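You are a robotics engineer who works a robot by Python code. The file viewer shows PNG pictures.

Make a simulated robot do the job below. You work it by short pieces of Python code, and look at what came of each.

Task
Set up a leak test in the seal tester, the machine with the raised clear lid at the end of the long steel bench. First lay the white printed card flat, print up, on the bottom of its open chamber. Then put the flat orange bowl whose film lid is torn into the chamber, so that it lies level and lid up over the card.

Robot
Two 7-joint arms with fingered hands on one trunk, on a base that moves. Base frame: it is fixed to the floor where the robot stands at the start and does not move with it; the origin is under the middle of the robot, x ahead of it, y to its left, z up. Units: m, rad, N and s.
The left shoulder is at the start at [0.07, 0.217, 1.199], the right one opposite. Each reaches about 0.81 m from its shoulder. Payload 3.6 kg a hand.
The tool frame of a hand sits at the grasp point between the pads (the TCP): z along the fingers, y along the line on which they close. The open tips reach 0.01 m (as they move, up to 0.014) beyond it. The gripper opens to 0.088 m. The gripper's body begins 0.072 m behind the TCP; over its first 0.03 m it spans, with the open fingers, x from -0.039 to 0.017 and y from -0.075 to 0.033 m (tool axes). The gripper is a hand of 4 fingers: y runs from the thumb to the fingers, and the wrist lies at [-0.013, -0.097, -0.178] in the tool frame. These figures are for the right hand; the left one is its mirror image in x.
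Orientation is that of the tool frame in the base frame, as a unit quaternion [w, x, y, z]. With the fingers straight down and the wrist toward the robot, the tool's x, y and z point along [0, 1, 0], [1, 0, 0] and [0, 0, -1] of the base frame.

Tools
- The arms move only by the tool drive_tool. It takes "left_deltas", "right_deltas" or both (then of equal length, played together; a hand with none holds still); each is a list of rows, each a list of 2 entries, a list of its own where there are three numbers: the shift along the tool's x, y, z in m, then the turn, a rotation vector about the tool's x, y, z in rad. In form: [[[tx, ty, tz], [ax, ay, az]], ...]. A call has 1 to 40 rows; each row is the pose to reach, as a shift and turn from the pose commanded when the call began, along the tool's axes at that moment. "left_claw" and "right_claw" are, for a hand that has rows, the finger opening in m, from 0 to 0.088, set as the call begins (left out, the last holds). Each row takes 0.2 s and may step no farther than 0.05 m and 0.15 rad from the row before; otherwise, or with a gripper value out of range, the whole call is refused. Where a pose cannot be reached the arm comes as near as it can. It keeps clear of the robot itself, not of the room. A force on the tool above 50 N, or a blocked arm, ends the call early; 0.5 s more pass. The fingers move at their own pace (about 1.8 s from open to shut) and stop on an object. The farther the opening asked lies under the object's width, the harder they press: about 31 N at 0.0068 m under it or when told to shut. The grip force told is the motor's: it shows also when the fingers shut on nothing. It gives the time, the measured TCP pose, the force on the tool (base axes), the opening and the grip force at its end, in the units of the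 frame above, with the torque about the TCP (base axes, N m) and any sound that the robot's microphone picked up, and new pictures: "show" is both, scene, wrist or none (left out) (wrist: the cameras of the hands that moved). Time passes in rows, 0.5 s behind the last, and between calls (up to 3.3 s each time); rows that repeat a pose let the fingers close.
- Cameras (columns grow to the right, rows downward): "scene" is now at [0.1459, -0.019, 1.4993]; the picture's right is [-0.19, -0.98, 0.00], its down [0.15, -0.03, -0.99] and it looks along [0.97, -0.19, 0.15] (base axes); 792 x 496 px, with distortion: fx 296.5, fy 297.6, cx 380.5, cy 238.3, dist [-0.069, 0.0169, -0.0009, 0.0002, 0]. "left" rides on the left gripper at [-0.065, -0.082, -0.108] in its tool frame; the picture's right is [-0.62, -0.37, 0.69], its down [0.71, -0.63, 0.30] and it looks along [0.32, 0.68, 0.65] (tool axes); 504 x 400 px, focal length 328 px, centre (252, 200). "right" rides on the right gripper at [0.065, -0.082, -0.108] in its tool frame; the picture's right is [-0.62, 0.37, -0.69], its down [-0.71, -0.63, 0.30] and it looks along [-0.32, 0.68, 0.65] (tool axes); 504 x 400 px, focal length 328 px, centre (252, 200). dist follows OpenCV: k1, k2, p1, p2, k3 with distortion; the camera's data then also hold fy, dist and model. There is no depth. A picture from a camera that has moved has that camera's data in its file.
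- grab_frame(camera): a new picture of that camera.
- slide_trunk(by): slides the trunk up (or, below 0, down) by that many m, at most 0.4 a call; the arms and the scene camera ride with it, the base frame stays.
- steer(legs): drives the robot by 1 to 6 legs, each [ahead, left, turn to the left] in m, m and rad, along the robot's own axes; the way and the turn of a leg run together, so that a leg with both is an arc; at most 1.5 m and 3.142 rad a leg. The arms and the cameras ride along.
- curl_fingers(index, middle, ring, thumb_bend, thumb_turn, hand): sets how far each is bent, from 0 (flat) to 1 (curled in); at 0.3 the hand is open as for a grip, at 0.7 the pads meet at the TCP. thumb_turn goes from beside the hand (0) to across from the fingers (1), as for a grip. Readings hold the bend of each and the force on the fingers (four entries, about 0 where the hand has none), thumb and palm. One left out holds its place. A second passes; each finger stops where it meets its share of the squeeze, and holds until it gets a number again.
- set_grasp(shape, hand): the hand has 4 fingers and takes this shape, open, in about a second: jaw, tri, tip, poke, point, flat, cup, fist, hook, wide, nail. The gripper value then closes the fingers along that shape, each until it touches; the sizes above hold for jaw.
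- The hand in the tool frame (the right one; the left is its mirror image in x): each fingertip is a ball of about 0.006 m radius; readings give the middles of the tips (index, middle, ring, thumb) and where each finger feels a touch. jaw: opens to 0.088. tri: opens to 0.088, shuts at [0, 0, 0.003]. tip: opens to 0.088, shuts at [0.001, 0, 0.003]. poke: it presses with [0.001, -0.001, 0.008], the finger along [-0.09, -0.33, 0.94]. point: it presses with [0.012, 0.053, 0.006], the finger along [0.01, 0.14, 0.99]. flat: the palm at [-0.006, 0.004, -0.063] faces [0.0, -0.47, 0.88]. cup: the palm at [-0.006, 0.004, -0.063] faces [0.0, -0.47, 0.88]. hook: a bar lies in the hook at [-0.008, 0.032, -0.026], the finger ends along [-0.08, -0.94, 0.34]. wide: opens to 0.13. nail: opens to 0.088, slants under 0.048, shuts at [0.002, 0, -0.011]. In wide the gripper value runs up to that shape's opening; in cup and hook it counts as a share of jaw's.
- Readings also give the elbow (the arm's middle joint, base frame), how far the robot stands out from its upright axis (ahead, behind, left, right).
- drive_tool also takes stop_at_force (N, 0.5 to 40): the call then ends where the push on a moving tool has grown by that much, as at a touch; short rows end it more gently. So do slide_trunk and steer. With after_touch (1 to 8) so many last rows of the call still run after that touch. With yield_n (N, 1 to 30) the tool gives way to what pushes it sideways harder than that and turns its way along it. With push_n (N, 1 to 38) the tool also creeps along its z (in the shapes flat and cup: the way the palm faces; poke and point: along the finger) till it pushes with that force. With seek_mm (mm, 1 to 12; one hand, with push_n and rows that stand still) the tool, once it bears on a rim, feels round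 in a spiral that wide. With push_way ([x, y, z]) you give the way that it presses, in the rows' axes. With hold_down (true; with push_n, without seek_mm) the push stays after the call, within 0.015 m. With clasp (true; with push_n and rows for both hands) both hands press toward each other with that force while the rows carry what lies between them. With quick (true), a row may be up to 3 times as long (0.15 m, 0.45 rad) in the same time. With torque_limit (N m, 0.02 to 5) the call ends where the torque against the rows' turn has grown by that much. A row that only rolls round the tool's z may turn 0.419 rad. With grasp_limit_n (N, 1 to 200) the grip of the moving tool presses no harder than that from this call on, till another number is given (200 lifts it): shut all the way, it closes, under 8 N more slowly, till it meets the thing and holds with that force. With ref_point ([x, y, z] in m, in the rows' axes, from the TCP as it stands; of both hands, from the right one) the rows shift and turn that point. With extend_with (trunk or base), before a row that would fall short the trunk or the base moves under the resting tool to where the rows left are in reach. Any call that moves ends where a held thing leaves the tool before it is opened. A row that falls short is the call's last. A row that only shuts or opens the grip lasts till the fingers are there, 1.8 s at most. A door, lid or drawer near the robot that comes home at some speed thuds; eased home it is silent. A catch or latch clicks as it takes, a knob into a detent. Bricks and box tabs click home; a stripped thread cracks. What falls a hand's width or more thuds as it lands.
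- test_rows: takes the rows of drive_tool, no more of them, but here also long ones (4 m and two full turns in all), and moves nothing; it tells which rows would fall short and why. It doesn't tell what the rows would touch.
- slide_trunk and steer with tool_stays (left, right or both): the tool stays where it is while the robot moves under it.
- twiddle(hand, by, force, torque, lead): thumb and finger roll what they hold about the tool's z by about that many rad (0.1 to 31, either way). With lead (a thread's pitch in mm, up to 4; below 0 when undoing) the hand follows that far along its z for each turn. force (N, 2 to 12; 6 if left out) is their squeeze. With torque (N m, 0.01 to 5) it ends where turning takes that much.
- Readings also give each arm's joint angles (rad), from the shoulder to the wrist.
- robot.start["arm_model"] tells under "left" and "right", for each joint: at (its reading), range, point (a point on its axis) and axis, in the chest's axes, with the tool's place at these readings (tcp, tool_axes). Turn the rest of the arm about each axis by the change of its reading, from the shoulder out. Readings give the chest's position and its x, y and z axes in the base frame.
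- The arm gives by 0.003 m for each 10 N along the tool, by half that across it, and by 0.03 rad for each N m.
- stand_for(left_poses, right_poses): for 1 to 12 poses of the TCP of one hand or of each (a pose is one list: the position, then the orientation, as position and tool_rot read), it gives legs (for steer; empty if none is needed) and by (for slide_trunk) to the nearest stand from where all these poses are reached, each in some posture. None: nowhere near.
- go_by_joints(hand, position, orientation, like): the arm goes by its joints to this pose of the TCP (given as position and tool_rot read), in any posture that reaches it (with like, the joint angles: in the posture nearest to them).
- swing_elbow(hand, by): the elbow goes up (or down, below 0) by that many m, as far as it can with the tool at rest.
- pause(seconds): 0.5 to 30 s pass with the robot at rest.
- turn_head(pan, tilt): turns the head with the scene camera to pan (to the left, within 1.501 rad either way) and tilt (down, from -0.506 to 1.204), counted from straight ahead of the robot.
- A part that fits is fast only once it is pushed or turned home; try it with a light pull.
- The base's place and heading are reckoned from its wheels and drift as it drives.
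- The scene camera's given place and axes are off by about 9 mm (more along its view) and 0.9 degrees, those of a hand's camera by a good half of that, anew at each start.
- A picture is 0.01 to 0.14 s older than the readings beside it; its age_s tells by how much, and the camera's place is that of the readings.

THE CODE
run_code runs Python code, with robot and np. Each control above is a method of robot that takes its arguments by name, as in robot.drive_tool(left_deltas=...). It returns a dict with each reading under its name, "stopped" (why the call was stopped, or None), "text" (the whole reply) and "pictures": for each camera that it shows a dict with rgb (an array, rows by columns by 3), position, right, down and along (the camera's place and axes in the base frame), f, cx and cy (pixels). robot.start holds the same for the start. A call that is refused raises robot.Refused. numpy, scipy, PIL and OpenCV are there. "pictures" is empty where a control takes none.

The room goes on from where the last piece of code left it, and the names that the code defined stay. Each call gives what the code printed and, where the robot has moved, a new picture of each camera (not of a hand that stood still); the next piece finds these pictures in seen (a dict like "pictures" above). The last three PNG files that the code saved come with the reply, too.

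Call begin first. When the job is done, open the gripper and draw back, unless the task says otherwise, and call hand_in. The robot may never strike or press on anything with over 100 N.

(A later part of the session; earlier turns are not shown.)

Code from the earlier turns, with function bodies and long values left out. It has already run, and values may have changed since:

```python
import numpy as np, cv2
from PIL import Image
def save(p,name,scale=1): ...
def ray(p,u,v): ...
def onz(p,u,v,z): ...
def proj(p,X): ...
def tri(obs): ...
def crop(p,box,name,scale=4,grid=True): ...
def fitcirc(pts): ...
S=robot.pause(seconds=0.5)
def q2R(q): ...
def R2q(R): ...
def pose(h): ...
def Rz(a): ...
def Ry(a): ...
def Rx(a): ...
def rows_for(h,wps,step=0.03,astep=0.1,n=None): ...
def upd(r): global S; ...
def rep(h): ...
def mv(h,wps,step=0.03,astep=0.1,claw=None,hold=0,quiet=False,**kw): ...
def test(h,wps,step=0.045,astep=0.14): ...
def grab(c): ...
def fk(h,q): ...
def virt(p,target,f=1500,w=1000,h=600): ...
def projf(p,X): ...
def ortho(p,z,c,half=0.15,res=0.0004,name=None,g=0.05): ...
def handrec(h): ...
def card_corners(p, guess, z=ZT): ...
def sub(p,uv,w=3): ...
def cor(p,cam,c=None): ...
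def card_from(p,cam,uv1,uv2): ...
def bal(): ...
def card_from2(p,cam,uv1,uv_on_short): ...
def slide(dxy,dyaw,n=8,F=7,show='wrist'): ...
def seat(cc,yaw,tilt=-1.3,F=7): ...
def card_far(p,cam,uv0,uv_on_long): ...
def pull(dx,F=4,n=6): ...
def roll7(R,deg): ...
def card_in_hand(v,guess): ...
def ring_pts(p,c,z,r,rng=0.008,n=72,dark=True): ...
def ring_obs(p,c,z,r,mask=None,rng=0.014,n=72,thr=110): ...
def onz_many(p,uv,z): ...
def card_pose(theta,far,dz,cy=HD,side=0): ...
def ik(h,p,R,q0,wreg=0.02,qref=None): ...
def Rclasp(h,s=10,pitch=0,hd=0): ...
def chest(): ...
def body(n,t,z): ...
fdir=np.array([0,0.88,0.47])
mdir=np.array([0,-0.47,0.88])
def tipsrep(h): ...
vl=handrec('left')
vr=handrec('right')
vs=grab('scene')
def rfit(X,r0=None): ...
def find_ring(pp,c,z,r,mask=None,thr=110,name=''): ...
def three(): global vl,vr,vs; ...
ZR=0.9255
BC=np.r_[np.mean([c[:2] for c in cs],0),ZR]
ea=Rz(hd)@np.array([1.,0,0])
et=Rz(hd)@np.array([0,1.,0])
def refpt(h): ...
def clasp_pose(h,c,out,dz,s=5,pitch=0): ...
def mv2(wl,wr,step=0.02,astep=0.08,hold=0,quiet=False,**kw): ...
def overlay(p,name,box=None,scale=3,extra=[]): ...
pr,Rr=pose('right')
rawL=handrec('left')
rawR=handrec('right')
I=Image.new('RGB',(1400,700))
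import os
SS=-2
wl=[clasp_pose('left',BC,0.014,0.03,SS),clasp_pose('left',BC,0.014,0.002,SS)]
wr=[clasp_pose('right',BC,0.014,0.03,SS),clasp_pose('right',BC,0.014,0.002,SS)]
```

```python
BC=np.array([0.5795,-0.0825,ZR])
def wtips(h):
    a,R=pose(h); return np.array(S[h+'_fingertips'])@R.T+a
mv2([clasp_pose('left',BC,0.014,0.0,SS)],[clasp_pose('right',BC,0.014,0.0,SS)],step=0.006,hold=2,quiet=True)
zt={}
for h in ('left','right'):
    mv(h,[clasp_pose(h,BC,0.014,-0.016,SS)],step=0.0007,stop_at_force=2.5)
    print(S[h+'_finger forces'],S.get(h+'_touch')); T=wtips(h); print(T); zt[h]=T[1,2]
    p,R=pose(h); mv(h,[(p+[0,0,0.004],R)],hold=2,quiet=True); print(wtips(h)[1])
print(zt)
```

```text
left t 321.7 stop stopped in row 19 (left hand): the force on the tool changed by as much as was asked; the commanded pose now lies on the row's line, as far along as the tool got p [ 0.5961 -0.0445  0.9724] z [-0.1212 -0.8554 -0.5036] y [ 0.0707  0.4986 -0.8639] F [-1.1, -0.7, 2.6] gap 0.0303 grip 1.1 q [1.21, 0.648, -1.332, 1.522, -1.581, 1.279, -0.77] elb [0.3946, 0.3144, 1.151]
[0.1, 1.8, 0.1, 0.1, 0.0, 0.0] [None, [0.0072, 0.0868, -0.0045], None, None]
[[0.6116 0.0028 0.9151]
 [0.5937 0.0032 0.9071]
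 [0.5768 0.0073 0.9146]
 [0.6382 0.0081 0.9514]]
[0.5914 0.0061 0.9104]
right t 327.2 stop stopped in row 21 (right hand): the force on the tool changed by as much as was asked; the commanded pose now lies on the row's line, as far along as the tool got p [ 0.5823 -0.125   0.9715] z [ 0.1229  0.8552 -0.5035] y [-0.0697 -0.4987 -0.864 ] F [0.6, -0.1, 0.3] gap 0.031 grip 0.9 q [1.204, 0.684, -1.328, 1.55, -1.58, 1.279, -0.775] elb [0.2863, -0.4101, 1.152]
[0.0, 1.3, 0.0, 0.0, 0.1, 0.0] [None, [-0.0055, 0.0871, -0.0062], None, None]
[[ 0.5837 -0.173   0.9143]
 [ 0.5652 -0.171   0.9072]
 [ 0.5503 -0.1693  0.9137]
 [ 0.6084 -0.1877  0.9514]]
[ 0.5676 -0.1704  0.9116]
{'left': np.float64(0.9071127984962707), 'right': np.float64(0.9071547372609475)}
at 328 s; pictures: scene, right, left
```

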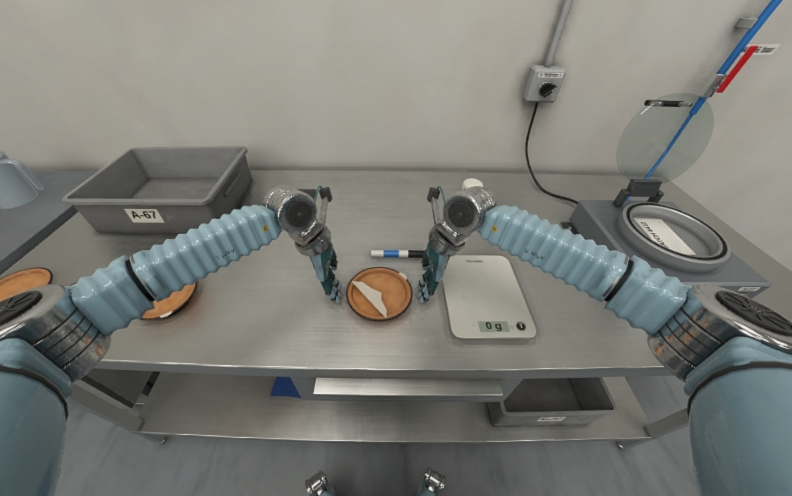

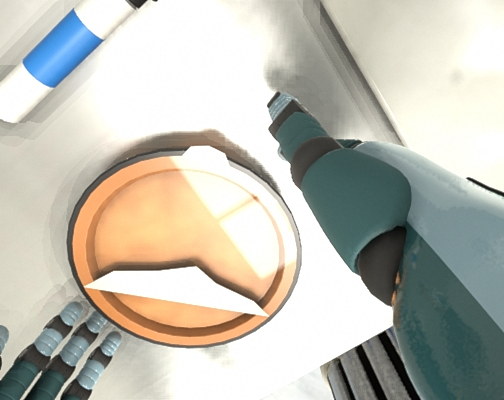

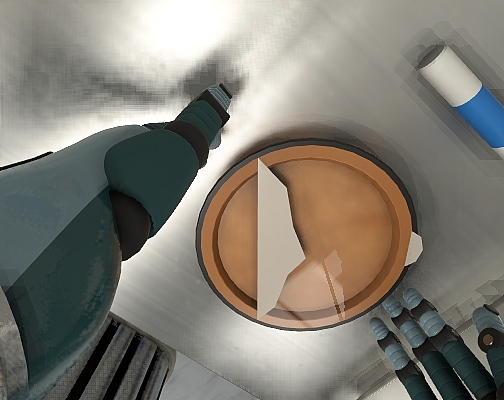

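```python
DZ=-0.008
mv2([clasp_pose('left',BC,0.002,DZ,SS)],[clasp_pose('right',BC,0.002,DZ,SS)],step=0.002,hold=3,quiet=True)
def state():
    for h in ('left','right'):
        T=wtips(h)[:3]; print(h,'n',(T-BC)@ea,'t',(T-BC)@et,'z',T[:,2],'ff',S[h+'_finger forces'][:3],'F',S.get(h+'_mean force',S[h+'_wrist_force']),'m',np.array(S[h+'_fingertips'])[:3]@mdir)
state()
def midref():
    m=(wtips('left')[[0,2]].mean(0)+wtips('right')[[0,2]].mean(0))/2
    p,R=pose('right'); return m,(R.T@(m-p)).tolist()
z0=[[[0,0,0],[0,0,0]]]
m,ref=midref()
r=upd(robot.drive_tool(left_deltas=z0*12,right_deltas=z0*12,clasp=True,push_n=5,ref_point=ref)); print(r['text']); state()
three(); overlay(vs,'c.png',(300,230,460,340),6)
```

```text
left n [ 0.0189  0.0016 -0.0162] t [0.0763 0.0751 0.0758] z [0.9175 0.9094 0.917 ] ff [0.0, 0.0, 0.0] F [-0.08, 0.0, -0.24] m [-0.0468 -0.0453 -0.0463]
right n [ 0.0153 -0.0022 -0.0183] t [-0.0756 -0.0755 -0.0766] z [0.9159 0.9083 0.9154] ff [0.1, 0.1, 0.1] F [-0.31, 0.01, -0.02] m [-0.0451 -0.0447 -0.0461]
time: 333.0
left_position: [0.5913, -0.0661, 0.9729]
left_tool_rot: [-0.036, 0.061, 0.866, -0.495]
left_wrist_force: [-0.1, 4.1, -2.0]
left_mean force: [0.21, 2.89, -0.65]
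left_moment: [0.15, -0.03, -0.03]
left_finger_gap: 0.0311
left_grip_force: 2.0
left_shape: fingers
left_bend: [0.07, 0.08, 0.08, 0.73, 0.06]
left_finger forces: [2.8, 0.9, 0.6, 0.0, 0.0, 0.1]
left_fingertips: [[-0.0078, 0.0754, -0.0143], [0.0088, 0.0809, -0.0081], [0.0265, 0.0752, -0.0139], [-0.0343, 0.0473, -0.0395]]
left_touch: [[-0.0067, 0.0683, -0.017], [0.0088, 0.07, -0.0174], [0.0263, 0.068, -0.0171], -]
left_joint angles: [1.222, 0.59, -1.342, 1.506, -1.602, 1.279, -0.726]
left_elbow: [0.4025, 0.2962, 1.1504]
right_position: [0.5865, -0.1028, 0.9736]
right_tool_rot: [-0.496, 0.866, -0.06, 0.035]
right_wrist_force: [-0.5, -5.1, -0.7]
right_mean force: [-0.32, -2.88, -0.69]
right_moment: [-0.18, 0.03, 0.0]
right_finger_gap: 0.031
right_grip_force: 1.9
right_shape: fingers
right_bend: [0.04, 0.07, 0.01, 0.73, 0.05]
right_finger forces: [3.0, 1.0, 0.0, 0.0, 0.0, 0.0]
right_fingertips: [[0.0091, 0.0768, -0.0155], [-0.0087, 0.0809, -0.0085], [-0.0274, 0.0798, -0.0166], [0.0347, 0.0468, -0.0403]]
right_touch: [[0.0076, 0.0688, -0.0165], [-0.0106, 0.0703, -0.0191], -, -]
right_joint angles: [1.215, 0.627, -1.335, 1.525, -1.595, 1.281, -0.745]
right_elbow: [0.2986, -0.397, 1.1515]
left joints allow a turn about the tool's z of: [4.189, -5.411]
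right joints allow a turn about the tool's z of: [5.411, -4.189]
trunk travel left (down, up): [-0.721, 0.219]
robot x, y, heading: [0.0487, -0.0071, -0.141]
stands out: [0.628, 0.319, 0.42, 0.43]
chest position: [0.0526, -0.0031, 1.2304]
chest axes: [[0.9904, -0.1381, -0.0001], [0.1381, 0.9904, 0.0001], [0.0001, -0.0001, 1.0]]
head pan, tilt: [0.0, 0.749]
left n [ 0.0171  0.0005 -0.0172] t [0.0685 0.0659 0.068 ] z [0.9152 0.9073 0.9152] ff [2.8, 0.9, 0.6] F [0.21, 2.89, -0.65] m [-0.048  -0.0452 -0.0476]
right n [ 0.0191  0.0013 -0.0174] t [-0.0713 -0.0674 -0.0739] z [0.9152 0.9081 0.9131] ff [3.0, 1.0, 0.0] F [-0.32, -2.88, -0.69] m [-0.0497 -0.0455 -0.0521]
at 333 s; pictures: scene, right, left, c.png
```

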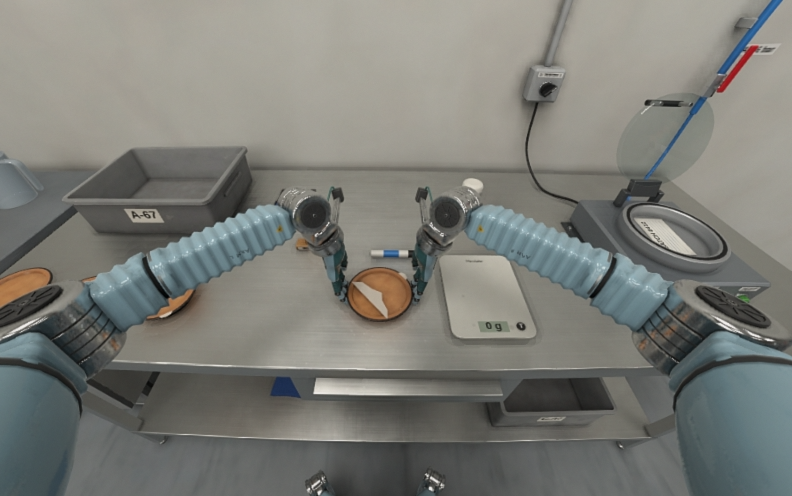

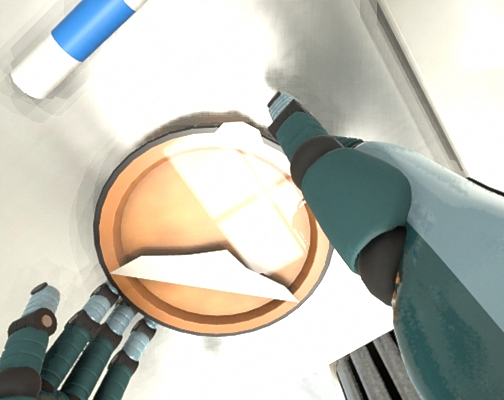

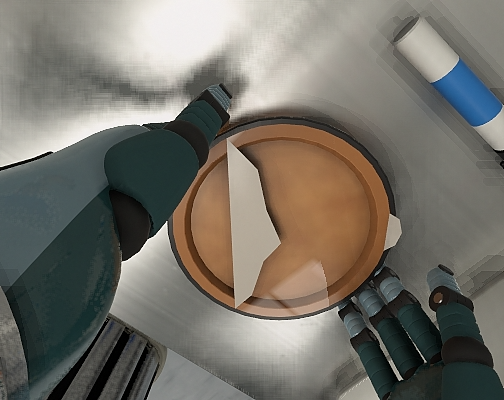

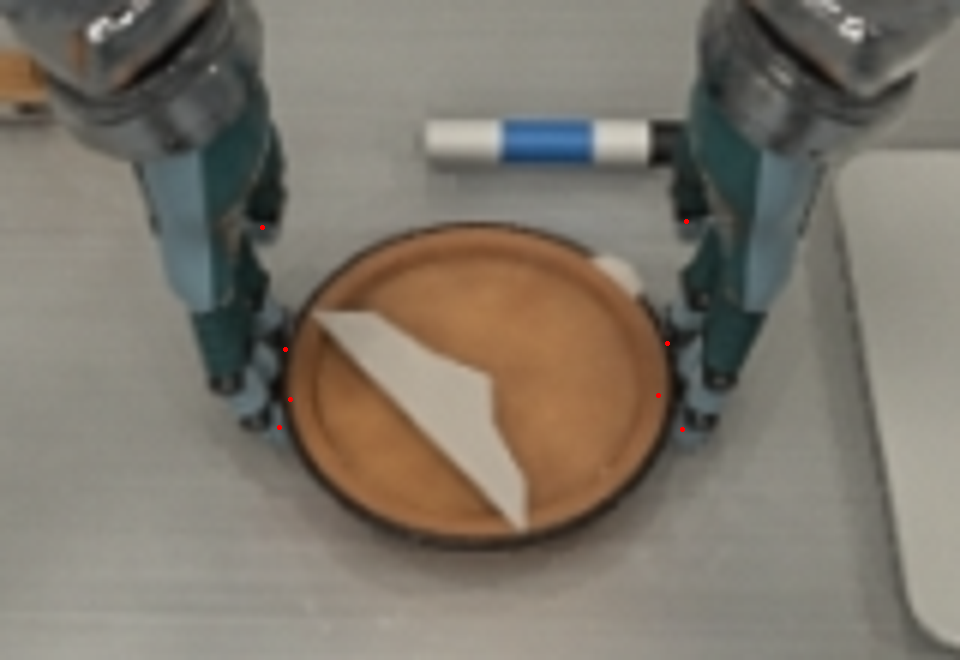

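```python
def touches():
    for h in ('left','right'):
        a,R=pose(h)
        for i,tc in enumerate(S.get(h+'_touch') or []):
            if tc is not None:
                X=a+R@np.array(tc); print(h,i,'n %.4f t %.4f z %.4f'%((X-BC)@ea,(X-BC)@et,X[2]))
        print(h,'slant',np.degrees(np.arcsin(-(R@fdir)@et*(1 if h=='left' else -1))))
touches()
cs=[find_ring(pp,BC,ZR,0.069,name=n) for n,pp in (('L',vl),('R',vr),('S',vs))]
upd(robot.pause(seconds=1.5)); state()
r=upd(robot.curl_fingers(hand='right',index=0.075,ring=0.08)); print(r['stopped']); state()
upd(robot.pause(seconds=1.5)); state(); touches()
```

```text
left 0 n 0.0160 t 0.0672 z 0.9227
left 1 n 0.0005 t 0.0684 z 0.9214
left 2 n -0.0170 t 0.0672 z 0.9230
left slant -2.3762151566255634
right 0 n 0.0175 t -0.0681 z 0.9226
right 1 n -0.0007 t -0.0712 z 0.9226
right slant -2.2801358659947417
L 60 [ 0.5808 -0.0836  0.0687] 0.0003
R 37 [ 0.5782 -0.0816  0.0686] 0.00018
S 65 [ 0.5773 -0.0843  0.0692] 0.00038
left n [ 0.0255  0.0037 -0.0157] t [0.0661 0.0643 0.0691] z [0.9164 0.9091 0.9142] ff [3.9, 1.0, 0.0] F [0.65, 4.74, -0.96] m [-0.0451 -0.0431 -0.0482]
right n [ 0.0185  0.0004 -0.0166] t [-0.0721 -0.0697 -0.0692] z [0.9149 0.9071 0.9137] ff [3.4, 0.1, 1.5] F [-0.9, -4.74, -1.21] m [-0.0503 -0.0476 -0.0474]
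None
left n [ 0.0153  0.0022 -0.0211] t [0.0657 0.0668 0.0666] z [0.916  0.9087 0.9159] ff [3.5, 0.0, 1.0] F [0.6, 3.82, -0.85] m [-0.0443 -0.0451 -0.0452]
right n [ 0.016  -0.0008 -0.0171] t [-0.07   -0.0695 -0.0699] z [0.9165 0.9076 0.9151] ff [2.1, 0.1, 2.2] F [-0.67, -3.94, -1.12] m [-0.0469 -0.0459 -0.0466]
left n [ 0.0176  0.002  -0.0089] t [0.0708 0.068  0.0709] z [0.9142 0.9059 0.9141] ff [0.9, 1.9, 2.0] F [1.05, 4.04, -0.74] m [-0.0501 -0.0471 -0.0503]
right n [ 0.0182 -0.0002 -0.0171] t [-0.0711 -0.0658 -0.0671] z [0.9156 0.91   0.9158] ff [0.0, 0.0, 2.9] F [-0.73, -3.84, -1.19] m [-0.0491 -0.0436 -0.0451]
left 0 n 0.0170 t 0.0685 z 0.9226
left 1 n -0.0004 t 0.0722 z 0.9233
left 2 n -0.0076 t 0.0716 z 0.9220
left slant -2.390206537423388
right 2 n -0.0163 t -0.0683 z 0.9244
right slant -2.131616505150276
at 338 s; pictures: scene
```

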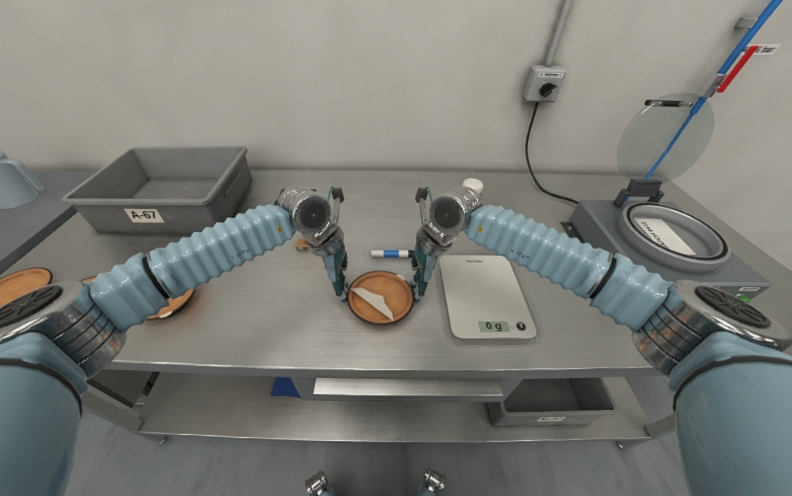

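```python
pl,Rl=pose('left'); pr,Rr=pose('right')
mv2([(pl+0.018*et+[0,0,0.002],Rl)],[(pr-0.018*et+[0,0,0.002],Rr)],step=0.003,hold=2)
pl,Rl=pose('left'); pr,Rr=pose('right')
mv2([(pl+0.015*et+[0,0,0.04],Rl)],[(pr-0.015*et+[0,0,0.04],Rr)],step=0.01,hold=2,quiet=True)
tipsrep('left'); tipsrep('right')
three()
cs=[find_ring(pp,BC-0.005*ea,ZR,0.069,name=n) for n,pp in (('L',vl),('R',vr),('S',vs))]
for sh in ('cup','wide','flat'):
    for h in ('left','right'): upd(robot.set_grasp(shape=sh,hand=h))
    upd(robot.pause(seconds=2)); tipsrep('left'); tipsrep('right'); print(S['left_finger_gap'])
    if sh=='cup': break
```

```text
left t 341.5 stop None p [ 0.5948 -0.0496  0.9767] z [-0.1186 -0.858  -0.4998] y [ 0.0697  0.4949 -0.8661] F [-0.7, -0.1, 0.3] gap 0.0346 grip 0.1 q [1.215, 0.637, -1.328, 1.527, -1.585, 1.285, -0.756] elb [0.3971, 0.3129, 1.1544]
right t 341.5 stop None p [ 0.5846 -0.1205  0.9762] z [ 0.1203  0.8569 -0.5012] y [-0.0689 -0.4965 -0.8653] F [0.1, 0.2, 0.5] gap 0.031 grip 0.0 q [1.208, 0.674, -1.321, 1.543, -1.574, 1.286, -0.777] elb [0.2895, -0.4041, 1.1532]
left fingers [0.0, 0.08, 0.14, 0.73, 0.06] x [-0.0029  0.0091  0.0232 -0.0343] f [0.0611 0.0669 0.0563 0.0231] m [-0.0588 -0.0439 -0.0403 -0.057 ]
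right fingers [0.07, 0.08, 0.0, 0.71, 0.01] x [ 0.008  -0.0091 -0.0271  0.0347] f [0.0591 0.066  0.0631 0.0222] m [-0.0467 -0.0446 -0.0596 -0.0575]
L 68 [ 0.5717 -0.0803  0.0684] 0.00014
R 25 [ 0.5791 -0.0845  0.0666] 0.00112
S 68 [ 0.5678 -0.0818  0.0689] 0.00033
left cup [0.0, 0.0, 0.0, 0.33, 0.24] x [-0.017   0.007   0.0315 -0.0454] f [0.0622 0.071  0.0644 0.0152] m [-0.0599 -0.0566 -0.0603 -0.0407]
right cup [0.0, 0.0, 0.0, 0.75, 0.24] x [ 0.0162 -0.0071 -0.0306  0.0457] f [0.062  0.072  0.0629 0.0155] m [-0.0607 -0.0611 -0.057  -0.0422]
0.0571
at 347 s; pictures: scene, right, left
```

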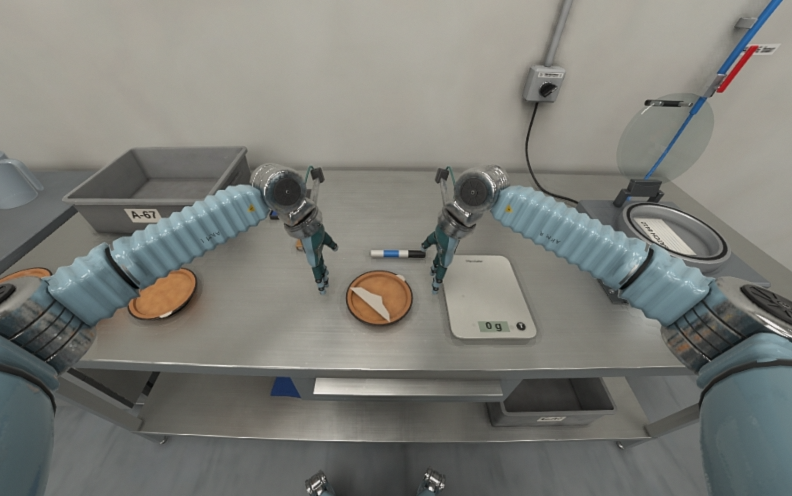

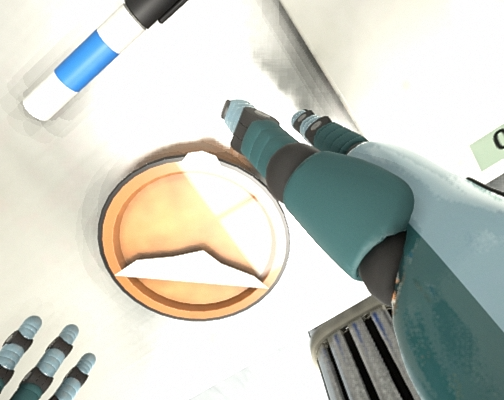

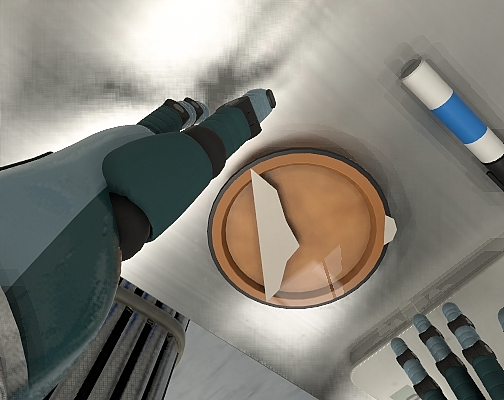

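```python
for h in ('left','right'): upd(robot.set_grasp(shape='flat',hand=h))
upd(robot.pause(seconds=2)); tipsrep('left'); tipsrep('right')
three()
cs=[find_ring(pp,[0.570,-0.081],ZR,0.069,name=n) for n,pp in (('L',vl),('R',vr),('S',vs))]
BC=np.r_[(cs[0][:2]+cs[2][:2])/2,ZR]; print(BC)
REFT={'left':np.array([0.0093,0,0])+0.062*fdir-0.056*mdir,'right':np.array([-0.0093,0,0])+0.062*fdir-0.056*mdir}
def refpt(h): return REFT[h]
SS=0; DZ=-0.0065
mv2([clasp_pose('left',BC,0.014,0.03,SS),clasp_pose('left',BC,0.012,DZ,SS)],[clasp_pose('right',BC,0.014,0.03,SS),clasp_pose('right',BC,0.012,DZ,SS)],step=0.004,astep=0.02,hold=3,quiet=True)
state()
mv2([clasp_pose('left',BC,0.002,DZ,SS)],[clasp_pose('right',BC,0.002,DZ,SS)],step=0.002,hold=3,quiet=True); state()
m,ref=midref()
r=upd(robot.drive_tool(left_deltas=z0*12,right_deltas=z0*12,clasp=True,push_n=5,ref_point=ref)); print(r['stopped']); state(); touches()
for k in range(3):
    upd(robot.pause(seconds=1.5)); state()
touches()
three(); overlay(vs,'c.png',(300,230,460,340),6)
cs=[find_ring(pp,BC,ZR,0.069,name=n) for n,pp in (('L',vl),('R',vr),('S',vs))]
```

```text
left flat [0.0, 0.01, 0.0, 0.7, 0.0] x [-0.01    0.0091  0.0279 -0.0343] f [0.0615 0.0696 0.0629 0.023 ] m [-0.0567 -0.0512 -0.0561 -0.0571]
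right flat [0.0, 0.0, 0.0, 0.7, 0.0] x [ 0.01   -0.0091 -0.0278  0.0344] f [0.0615 0.071  0.062  0.0234] m [-0.0564 -0.0564 -0.0556 -0.0564]
L 68 [ 0.5717 -0.0803  0.0684] 0.00018
R 38 [ 0.568  -0.0812  0.0705] 0.00032
S 68 [ 0.5678 -0.0817  0.069 ] 0.00036
[ 0.5697 -0.081   0.9255]
left n [ 0.0188 -0.0005 -0.0191] t [0.0881 0.0834 0.0876] z [0.9186 0.9099 0.9173] ff [0.0, 0.1, 0.0] F [0.14, 0.23, 0.07] m [-0.0567 -0.052  -0.0561]
right n [ 0.0205  0.0014 -0.0173] t [-0.0869 -0.0869 -0.0863] z [0.9195 0.91   0.919 ] ff [0.0, 0.1, 0.1] F [-0.09, 0.01, 0.12] m [-0.0564 -0.0564 -0.0556]
left n [ 0.0195  0.     -0.0184] t [0.0783 0.0728 0.0775] z [0.9201 0.9116 0.9188] ff [0.0, 0.0, 0.1] F [0.04, 0.18, 0.21] m [-0.0567 -0.0513 -0.0561]
right n [ 0.0188 -0.0003 -0.019 ] t [-0.0764 -0.0764 -0.0757] z [0.9199 0.9104 0.9194] ff [0.0, 0.1, 0.1] F [0.02, -0.25, -0.01] m [-0.0564 -0.0564 -0.0556]
None
left n [ 0.019   0.0003 -0.0179] t [0.0723 0.0747 0.0719] z [0.9206 0.9107 0.9197] ff [2.3, 2.9, 0.9] F [0.44, 2.84, 0.13] m [-0.0567 -0.059  -0.0564]
right n [ 0.0206  0.0014 -0.0172] t [-0.0702 -0.0704 -0.0696] z [0.9203 0.9108 0.9199] ff [1.2, 1.9, 3.3] F [-0.64, -3.19, -0.29] m [-0.0564 -0.0564 -0.0556]
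left 0 n 0.0185 t 0.0691 z 0.9240
left 1 n 0.0003 t 0.0733 z 0.9243
left 2 n -0.0173 t 0.0690 z 0.9235
left slant -0.6385222073812193
right 0 n 0.0192 t -0.0658 z 0.9231
right 1 n 0.0008 t -0.0703 z 0.9245
right 2 n -0.0159 t -0.0659 z 0.9244
right slant -0.5547060598344362
left n [ 0.0205  0.0013 -0.0167] t [0.0672 0.0689 0.0662] z [0.9213 0.912  0.9198] ff [0.7, 5.2, 1.6] F [0.78, 6.44, -0.82] m [-0.053  -0.0545 -0.052 ]
right n [ 0.0189 -0.0002 -0.0178] t [-0.0721 -0.0729 -0.0736] z [0.9197 0.9107 0.9179] ff [3.8, 3.3, 0.6] F [-0.77, -6.18, -1.01] m [-0.0578 -0.0585 -0.0592]
left n [ 0.0179 -0.0008 -0.018 ] t [0.0725 0.0725 0.0733] z [0.9179 0.9117 0.9169] ff [2.1, 0.9, 1.9] F [0.81, 6.07, -0.27] m [-0.0576 -0.0575 -0.0584]
right n [ 0.0199  0.0007 -0.0173] t [-0.0686 -0.0678 -0.0682] z [0.9195 0.9102 0.9187] ff [1.9, 2.2, 1.1] F [-0.97, -6.21, -0.7] m [-0.0546 -0.0538 -0.0543]
left n [ 0.0184 -0.     -0.0183] t [0.0718 0.0729 0.0716] z [0.9185 0.9093 0.9172] ff [1.6, 4.4, 2.3] F [0.61, 6.05, -0.58] m [-0.0558 -0.0569 -0.0559]
right n [ 0.0196 -0.     -0.0188] t [-0.0698 -0.0732 -0.0717] z [0.9199 0.9101 0.9189] ff [4.2, 4.0, 0.2] F [-0.44, -6.02, -0.78] m [-0.0533 -0.0566 -0.0552]
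left 0 n 0.0187 t 0.0681 z 0.9218
left 1 n 0.0007 t 0.0722 z 0.9233
left 2 n -0.0190 t 0.0679 z 0.9223
left slant -0.9424411983552874
right 0 n 0.0191 t -0.0668 z 0.9224
right 1 n -0.0004 t -0.0700 z 0.9248
right slant -0.9010513704655159
L 59 [ 0.5724 -0.0809  0.0687] 0.00014
R 44 [ 0.5706 -0.0794  0.0694] 0.00043
S 65 [ 0.5685 -0.0806  0.0691] 0.00033
at 364 s; pictures: scene, right, left, c.png
```

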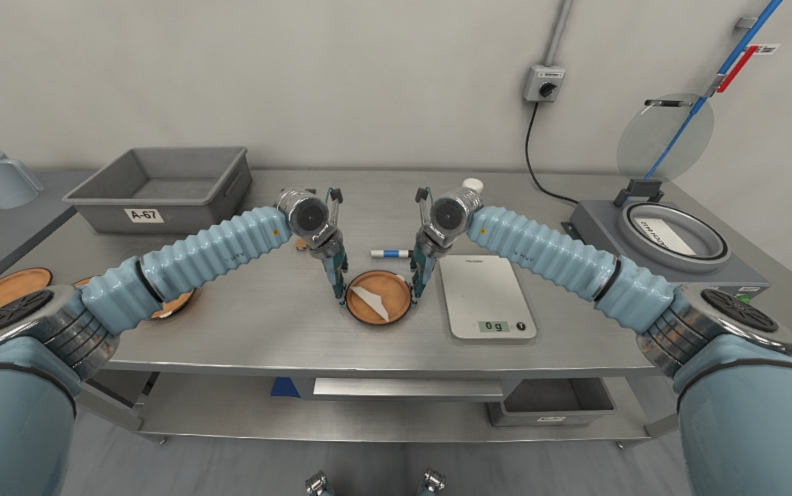

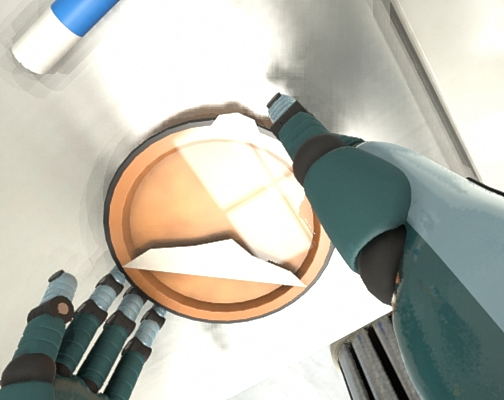

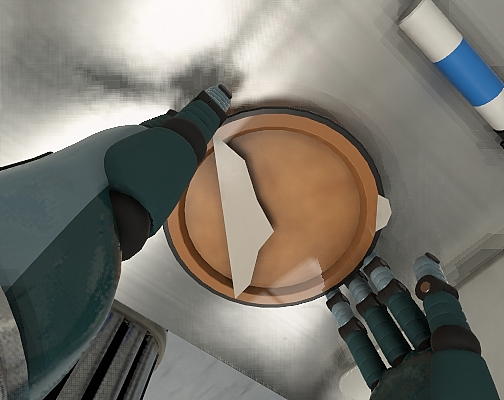

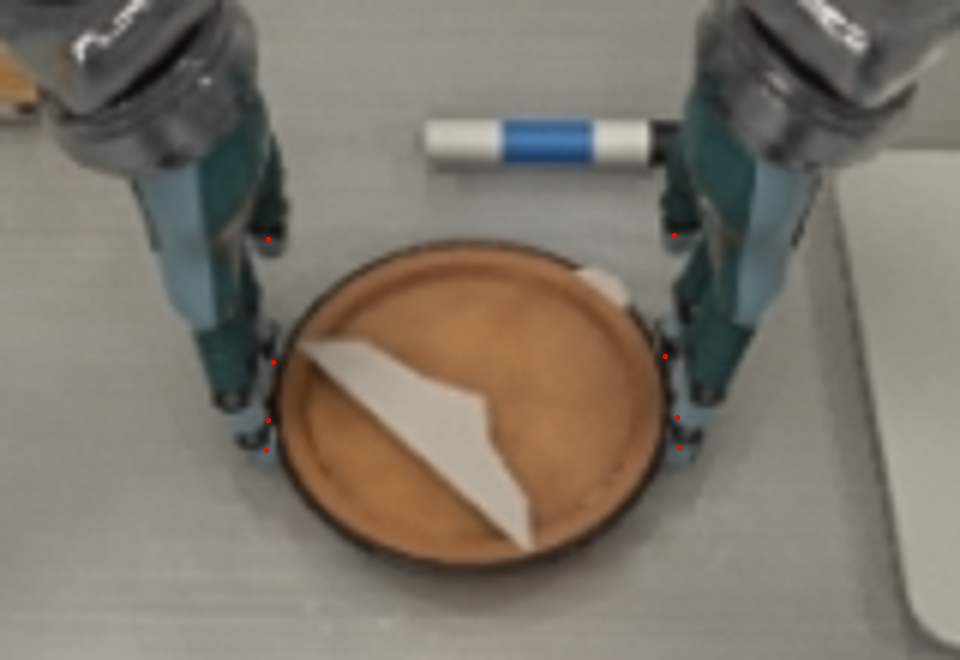

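```python
def carry(dv,n=6,F=5,hold=2,**kw):
    m,ref=midref(); out={}
    for h in ('left','right'):
        p,R=pose(h); v=R.T@np.array(dv,float)
        out[h]=[[(v*j/n).tolist(),[0,0,0]] for j in range(1,n+1)]; out[h]+=[out[h][-1]]*hold
    r=upd(robot.drive_tool(left_deltas=out['left'],right_deltas=out['right'],clasp=True,push_n=F,ref_point=ref,**kw)); print('stopped',r['stopped']); return r
def rel():
    m,_=midref(); v=cor(grab('left'),'left'); s=cor(grab('scene'),'scene'); z=m[2]+0.0065
    a=find_ring(v,m,z,0.069,name='  L'); b=find_ring(s,m,z,0.069,name='  S')
    print('  mid',m,'L-mid n,t',(a[:2]-m[:2])@ea[:2],(a[:2]-m[:2])@et[:2],'S-mid',(b[:2]-m[:2])@ea[:2],(b[:2]-m[:2])@et[:2]); return v,s
r=carry([0,0,0.012],n=4); state()
for k in range(3):
    upd(robot.pause(seconds=2)); state(); v,s=rel()
touches()
overlay(s,'c.png',(300,230,460,340),6)
```

```text
stopped None
left n [ 0.0186 -0.0003 -0.0186] t [0.0718 0.0734 0.0715] z [0.9307 0.9212 0.9299] ff [1.6, 2.1, 1.9] F [0.23, 4.71, -0.76] m [-0.0569 -0.0585 -0.0568]
right n [ 0.0198  0.0009 -0.0185] t [-0.07   -0.072  -0.0699] z [0.9307 0.9204 0.9299] ff [2.3, 2.0, 1.2] F [-0.74, -4.77, -1.25] m [-0.0563 -0.0582 -0.0562]
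left n [ 0.0189 -0.0001 -0.0191] t [0.0718 0.0703 0.0709] z [0.9306 0.9228 0.9293] ff [1.7, 2.9, 1.3] F [0.58, 5.54, -1.26] m [-0.0568 -0.0553 -0.0561]
right n [ 0.02    0.0004 -0.0172] t [-0.0704 -0.071  -0.0707] z [0.9308 0.9207 0.9291] ff [2.3, 2.5, 1.1] F [-0.61, -5.15, -1.24] m [-0.0563 -0.0568 -0.0566]
  L 63 [ 0.5729 -0.0802  0.0684] 0.00021
  S 63 [ 0.568  -0.0812  0.0692] 0.00037
  mid [ 0.5704 -0.0807  0.9299] L-mid n,t 0.002365470526759296 0.0008815785660644354 S-mid -0.0023521076557566586 -0.0008842645032830157
left n [ 0.02    0.0007 -0.0178] t [0.0692 0.0717 0.0706] z [0.93   0.9205 0.9296] ff [2.5, 3.3, 1.0] F [0.8, 5.75, -1.01] m [-0.054  -0.0565 -0.0555]
right n [ 0.0178 -0.0014 -0.019 ] t [-0.0708 -0.0711 -0.071 ] z [0.9298 0.9222 0.9292] ff [2.6, 1.5, 2.3] F [-0.82, -5.9, -1.05] m [-0.0563 -0.0566 -0.0566]
  L 57 [ 0.574  -0.0808  0.068 ] 0.00047
  S 59 [ 0.5697 -0.082   0.0701] 0.00099
  mid [ 0.5699 -0.0815  0.9296] L-mid n,t 0.0039408869646649575 0.0012270317221799918 S-mid -0.00016209382137881114 -0.000556893419985028
left n [ 0.0196  0.0008 -0.0184] t [0.0708 0.0718 0.0711] z [0.9307 0.9226 0.9302] ff [1.5, 1.6, 2.4] F [0.49, 5.42, -1.05] m [-0.0555 -0.0565 -0.056 ]
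right n [ 0.0205  0.0016 -0.0165] t [-0.0694 -0.0711 -0.0709] z [0.9323 0.9209 0.9291] ff [2.5, 2.1, 0.7] F [-0.49, -4.93, -1.17] m [-0.0567 -0.0582 -0.0581]
  L 65 [ 0.5754 -0.0803  0.0661] 0.00096
  S 49 [ 0.5696 -0.0822  0.0703] 0.00127
  mid [ 0.5711 -0.0807  0.9306] L-mid n,t 0.004224954418645501 0.0010833757491269629 S-mid -0.0012626077358804128 -0.001634141211746191
left 0 n 0.0188 t 0.0683 z 0.9360
left 1 n 0.0021 t 0.0723 z 0.9350
left 2 n -0.0174 t 0.0689 z 0.9324
left slant -0.5248563002671178
right 0 n 0.0198 t -0.0666 z 0.9349
right 1 n 0.0009 t -0.0690 z 0.9349
right 2 n -0.0153 t -0.0660 z 0.9315
right slant -0.5586648438282912
at 372 s; pictures: scene, right, left, c.png
```

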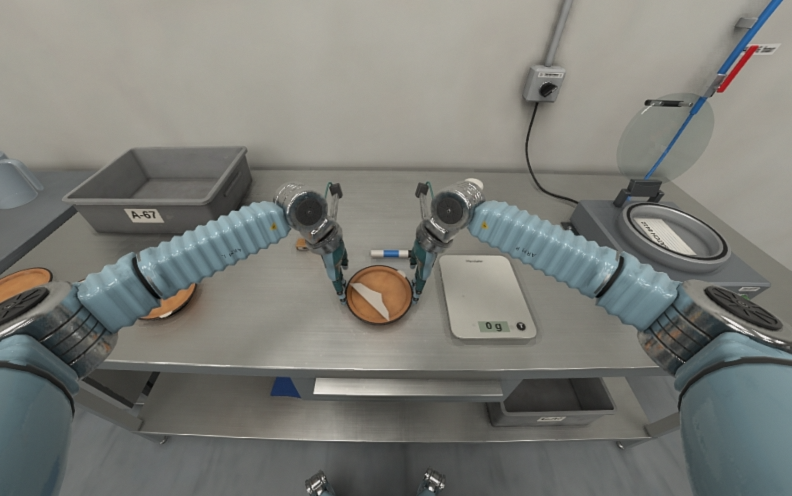

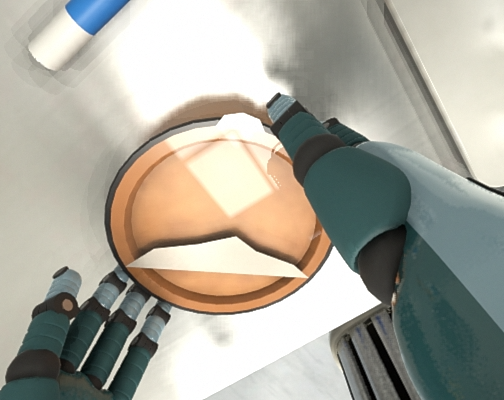

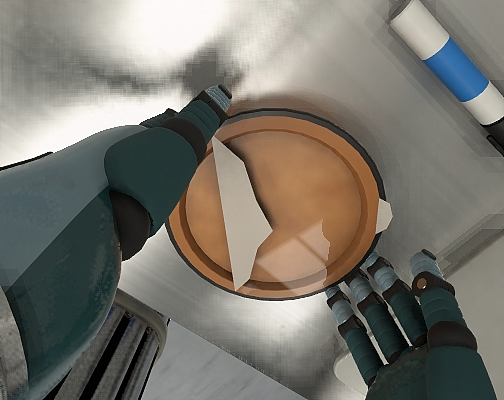

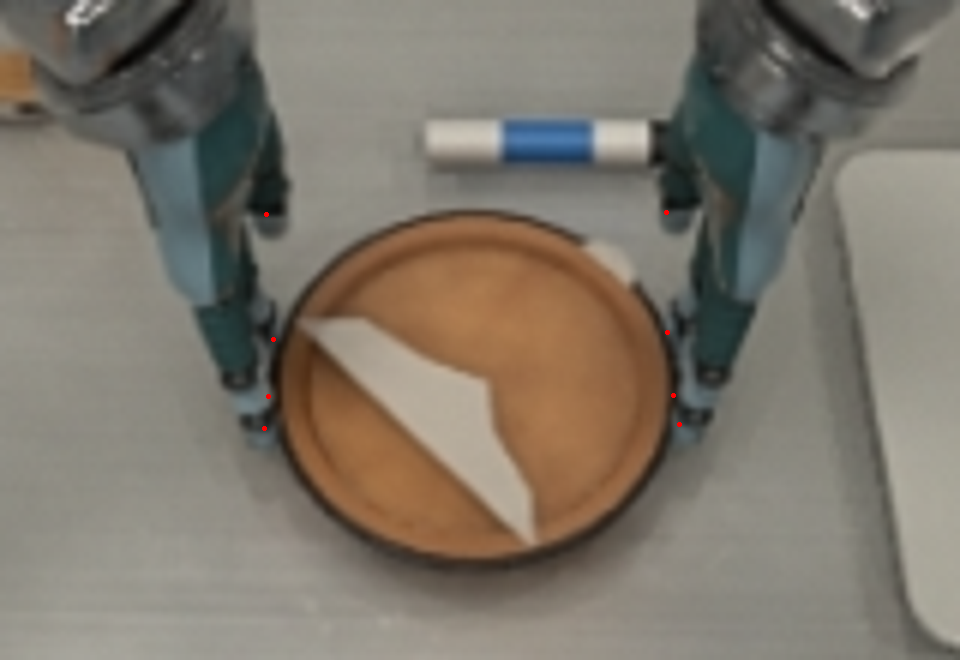

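```python
r=carry([0,0,-0.011],n=5,hold=1); state()
pl,Rl=pose('left'); pr,Rr=pose('right')
mv2([(pl+0.016*et,Rl)],[(pr-0.016*et,Rr)],step=0.002,hold=2,quiet=True); state()
pl,Rl=pose('left'); pr,Rr=pose('right')
mv2([(pl+0.008*et+[0,0,0.04],Rl)],[(pr-0.008*et+[0,0,0.04],Rr)],step=0.01,hold=2,quiet=True)
three()
cs=[find_ring(pp,[0.570,-0.081],ZR,0.069,name=n) for n,pp in (('L',vl),('R',vr),('S',vs))]
BC=np.r_[(cs[0][:2]+cs[2][:2])/2,ZR]; print(BC)
SS=35
wl=[clasp_pose('left',BC,0.02,0.03,SS),clasp_pose('left',BC,0.018,-0.008,SS),clasp_pose('left',BC,-0.007,-0.008,SS),clasp_pose('left',BC,-0.007,0.13,SS)]
wr=[clasp_pose('right',BC,0.02,0.03,SS),clasp_pose('right',BC,0.018,-0.008,SS),clasp_pose('right',BC,-0.007,-0.008,SS),clasp_pose('right',BC,-0.007,0.13,SS)]
t=mv2(wl,wr,test=True)
```

```text
stopped None
left n [ 0.0195  0.0001 -0.0174] t [0.0702 0.0702 0.0707] z [0.9203 0.9107 0.9197] ff [3.1, 1.8, 0.4] F [-0.2, 6.0, -1.7] m [-0.0561 -0.0561 -0.0568]
right n [ 0.0199  0.0007 -0.0173] t [-0.0711 -0.0708 -0.0716] z [0.9199 0.9102 0.9183] ff [4.4, 0.9, 0.5] F [-0.1, -5.4, -1.3] m [-0.0559 -0.0556 -0.0564]
left n [ 0.0191  0.0003 -0.0177] t [0.0852 0.0844 0.0847] z [0.9199 0.9104 0.9183] ff [0.0, 0.0, 0.1] F [-0.09, 0.22, -0.17] m [-0.0568 -0.0561 -0.0564]
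right n [ 0.0187 -0.0003 -0.0176] t [-0.0828 -0.0783 -0.0843] z [0.9198 0.9095 0.9186] ff [0.0, 0.0, 0.0] F [0.13, 0.14, -0.02] m [-0.0567 -0.0522 -0.0581]
L 65 [ 0.5725 -0.0782  0.0687] 0.00016
R 27 [ 0.5683 -0.0757  0.0702] 0.00015
S 68 [ 0.568  -0.0784  0.069 ] 0.00037
[ 0.5703 -0.0783  0.9255]
every row is in reach
left fingertips at the last pose, as now bent (base frame): [[0.599, -0.014, 1.055], [0.579, -0.018, 1.047], [0.562, -0.01, 1.054], [0.626, 0.004, 1.086]]
right fingertips at the last pose, as now bent (base frame): [[0.579, -0.149, 1.055], [0.561, -0.138, 1.051], [0.542, -0.144, 1.054], [0.599, -0.174, 1.088]]
at 378 s; pictures: scene, right, left
```

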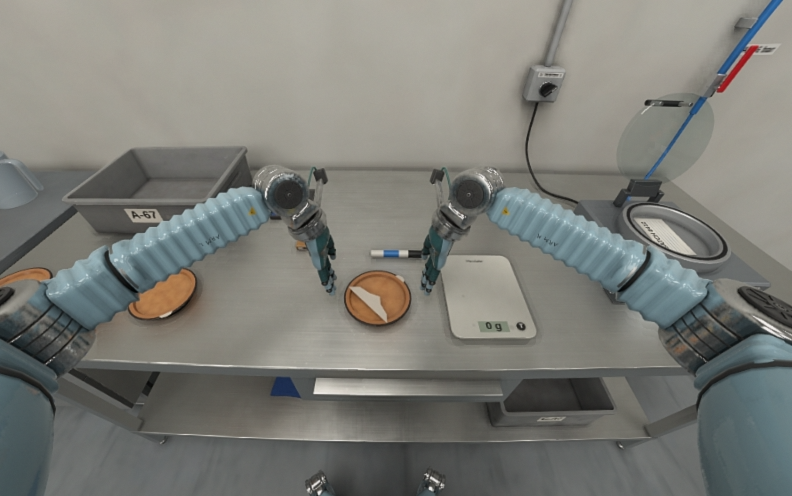

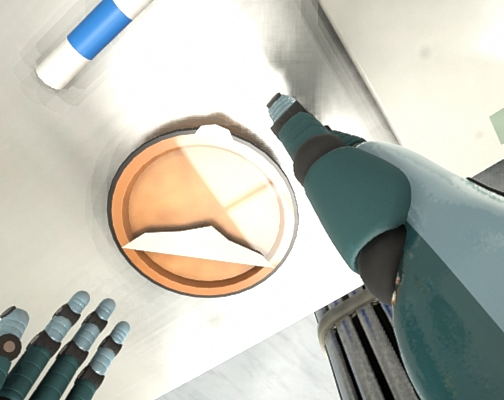

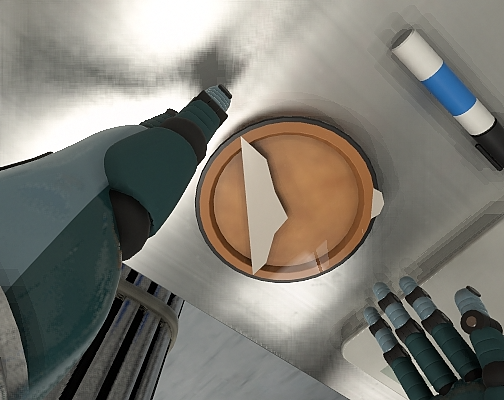

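```python
DZ=-0.0085
mv2([clasp_pose('left',BC,0.02,0.03,SS)],[clasp_pose('right',BC,0.02,0.03,SS)],step=0.01,astep=0.06,hold=2)
mv2([clasp_pose('left',BC,0.014,DZ,SS)],[clasp_pose('right',BC,0.014,DZ,SS)],step=0.004,hold=3,quiet=True); state()
mv2([clasp_pose('left',BC,-0.002,DZ,SS)],[clasp_pose('right',BC,-0.002,DZ,SS)],step=0.002,hold=3,quiet=True); state(); touches()
three(); overlay(vs,'c.png',(290,220,470,340),6)
cs=[find_ring(pp,BC,ZR,0.069,name=n) for n,pp in (('L',vl),('R',vr),('S',vs))]
```

```text
left t 381.2 stop None p [0.5906 0.0017 1.0368] z [-0.1405 -0.9826  0.1215] y [-0.0142 -0.1207 -0.9926] F [0.4, -0.3, 1.0] gap 0.0806 grip 0.1 q [0.883, 0.878, -0.984, 1.56, -1.023, 1.112, -1.26] elb [0.3392, 0.3744, 1.1181]
right t 381.2 stop None p [ 0.5667 -0.1635  1.0383] z [0.1431 0.9825 0.1189] y [ 0.017   0.1177 -0.9929] F [0.1, 0.0, 0.0] gap 0.0 grip 0.1 q [0.88, 0.902, -0.983, 1.571, -1.009, 1.108, -1.262] elb [0.2176, -0.4487, 1.1199]
left n [ 0.0203  0.0015 -0.0165] t [0.0905 0.0845 0.0893] z [0.9165 0.909  0.9152] ff [0.1, 0.1, 0.0] F [-0.1, -0.15, 0.07] m [-0.0568 -0.0561 -0.0564]
right n [ 0.0198  0.0002 -0.0173] t [-0.0898 -0.0809 -0.0908] z [0.9176 0.9125 0.9165] ff [0.0, 0.0, 0.1] F [0.02, 0.08, -0.1] m [-0.0565 -0.0522 -0.0581]
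left n [ 0.0193  0.0005 -0.0175] t [0.0733 0.0673 0.0721] z [0.917  0.9097 0.9161] ff [0.1, 0.1, 0.0] F [0.06, -0.29, -0.24] m [-0.0568 -0.0561 -0.0564]
right n [ 0.0195 -0.0003 -0.0176] t [-0.0748 -0.066  -0.0761] z [0.915  0.9099 0.914 ] ff [0.1, 0.0, 0.0] F [0.16, -0.16, 0.06] m [-0.0565 -0.0522 -0.0581]
left slant 34.86319147534213
right slant 34.841634866789796
L 45 [ 0.5723 -0.0771  0.0687] 0.00025
R 11 [ 0.5677 -0.0701  0.0703] 0.00011
S 61 [ 0.5679 -0.0782  0.0693] 0.00029
at 387 s; pictures: scene, right, left, c.png
```

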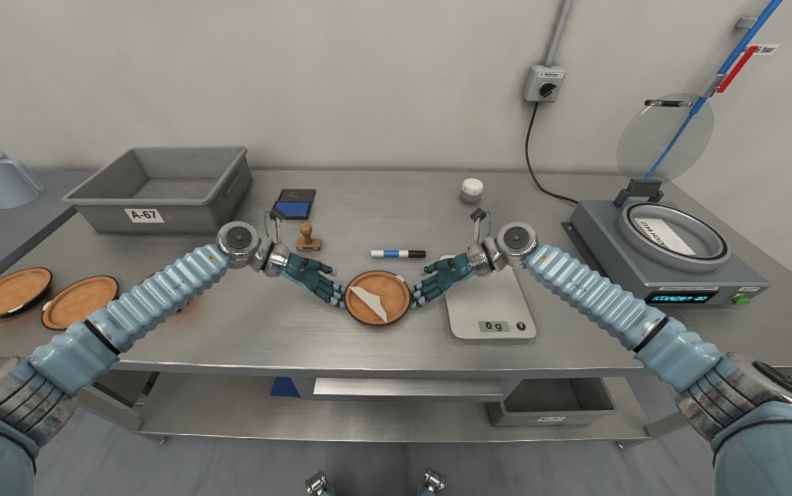

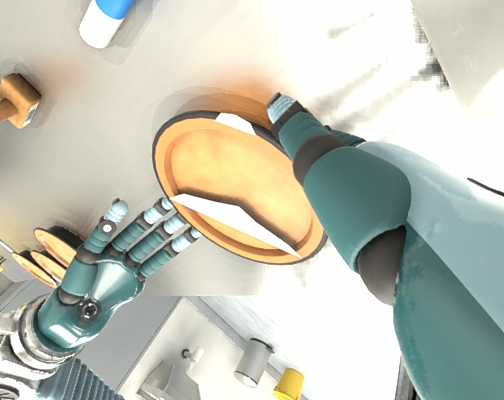

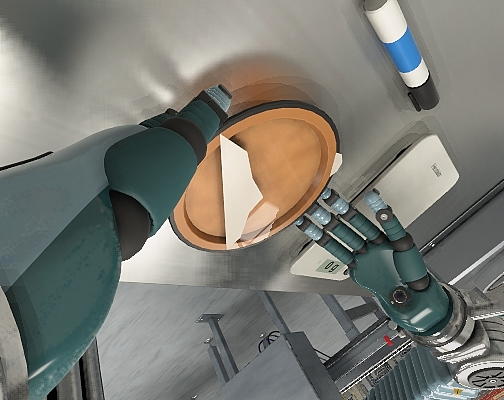

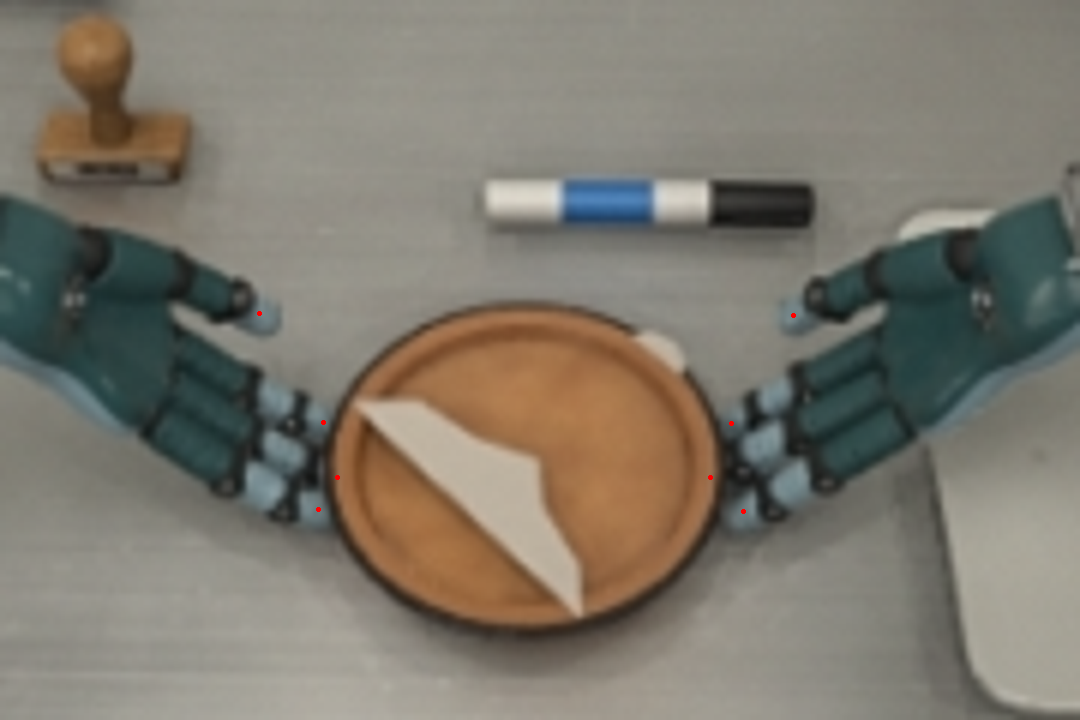

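```python
for out in (-0.006,-0.008,-0.010):
    mv2([clasp_pose('left',BC,out,DZ,SS)],[clasp_pose('right',BC,out,DZ,SS)],step=0.001,hold=4,quiet=True); print(out); state(); touches()
    if min(sum(S['left_finger forces'][:3]),sum(S['right_finger forces'][:3]))>1.2: break
three(); overlay(vs,'c.png',(290,220,470,340),6)
```

```text
-0.006
left n [ 0.0166 -0.0007 -0.0194] t [0.0696 0.0653 0.0697] z [0.9171 0.9096 0.9154] ff [1.0, 0.0, 0.0] F [0.1, 0.56, -0.66] m [-0.0559 -0.0566 -0.0568]
right n [ 0.0186 -0.0008 -0.0185] t [-0.0664 -0.0619 -0.0677] z [0.9163 0.9085 0.9152] ff [0.2, 0.0, 0.0] F [-0.13, -0.19, -0.13] m [-0.0565 -0.0573 -0.0581]
left 0 n 0.0177 t 0.0687 z 0.9233
left slant 34.8346709842882
right slant 35.329663025150694
-0.008
left n [ 0.0178 -0.001  -0.0197] t [0.0673 0.0618 0.0662] z [0.9155 0.9079 0.9137] ff [0.1, 0.0, 0.1] F [0.05, 0.38, -0.39] m [-0.0569 -0.0566 -0.0568]
right n [ 0.0207  0.0014 -0.0158] t [-0.0694 -0.0625 -0.0688] z [0.916  0.9095 0.9148] ff [0.0, 0.1, 0.0] F [0.15, -0.04, -0.19] m [-0.0578 -0.0559 -0.0581]
left slant 34.828708973203995
right slant 34.84465355524511
-0.01
left n [ 0.0197  0.001  -0.0173] t [0.0681 0.0613 0.066 ] z [0.9166 0.9094 0.9161] ff [0.2, 0.7, 0.9] F [0.14, 1.14, -1.04] m [-0.0569 -0.0556 -0.0557]
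right n [ 0.0195  0.0011 -0.0164] t [-0.0642 -0.0596 -0.0641] z [0.9179 0.9106 0.9165] ff [0.7, 0.8, 0.1] F [-0.26, -1.12, -1.2] m [-0.0556 -0.056  -0.0562]
left 1 n 0.0023 t 0.0724 z 0.9228
left 2 n -0.0174 t 0.0692 z 0.9235
left slant 34.99631715904599
right 0 n 0.0190 t -0.0666 z 0.9264
right 1 n 0.0007 t -0.0699 z 0.9262
right slant 34.67483518302322
at 393 s; pictures: scene, right, left, c.png
```

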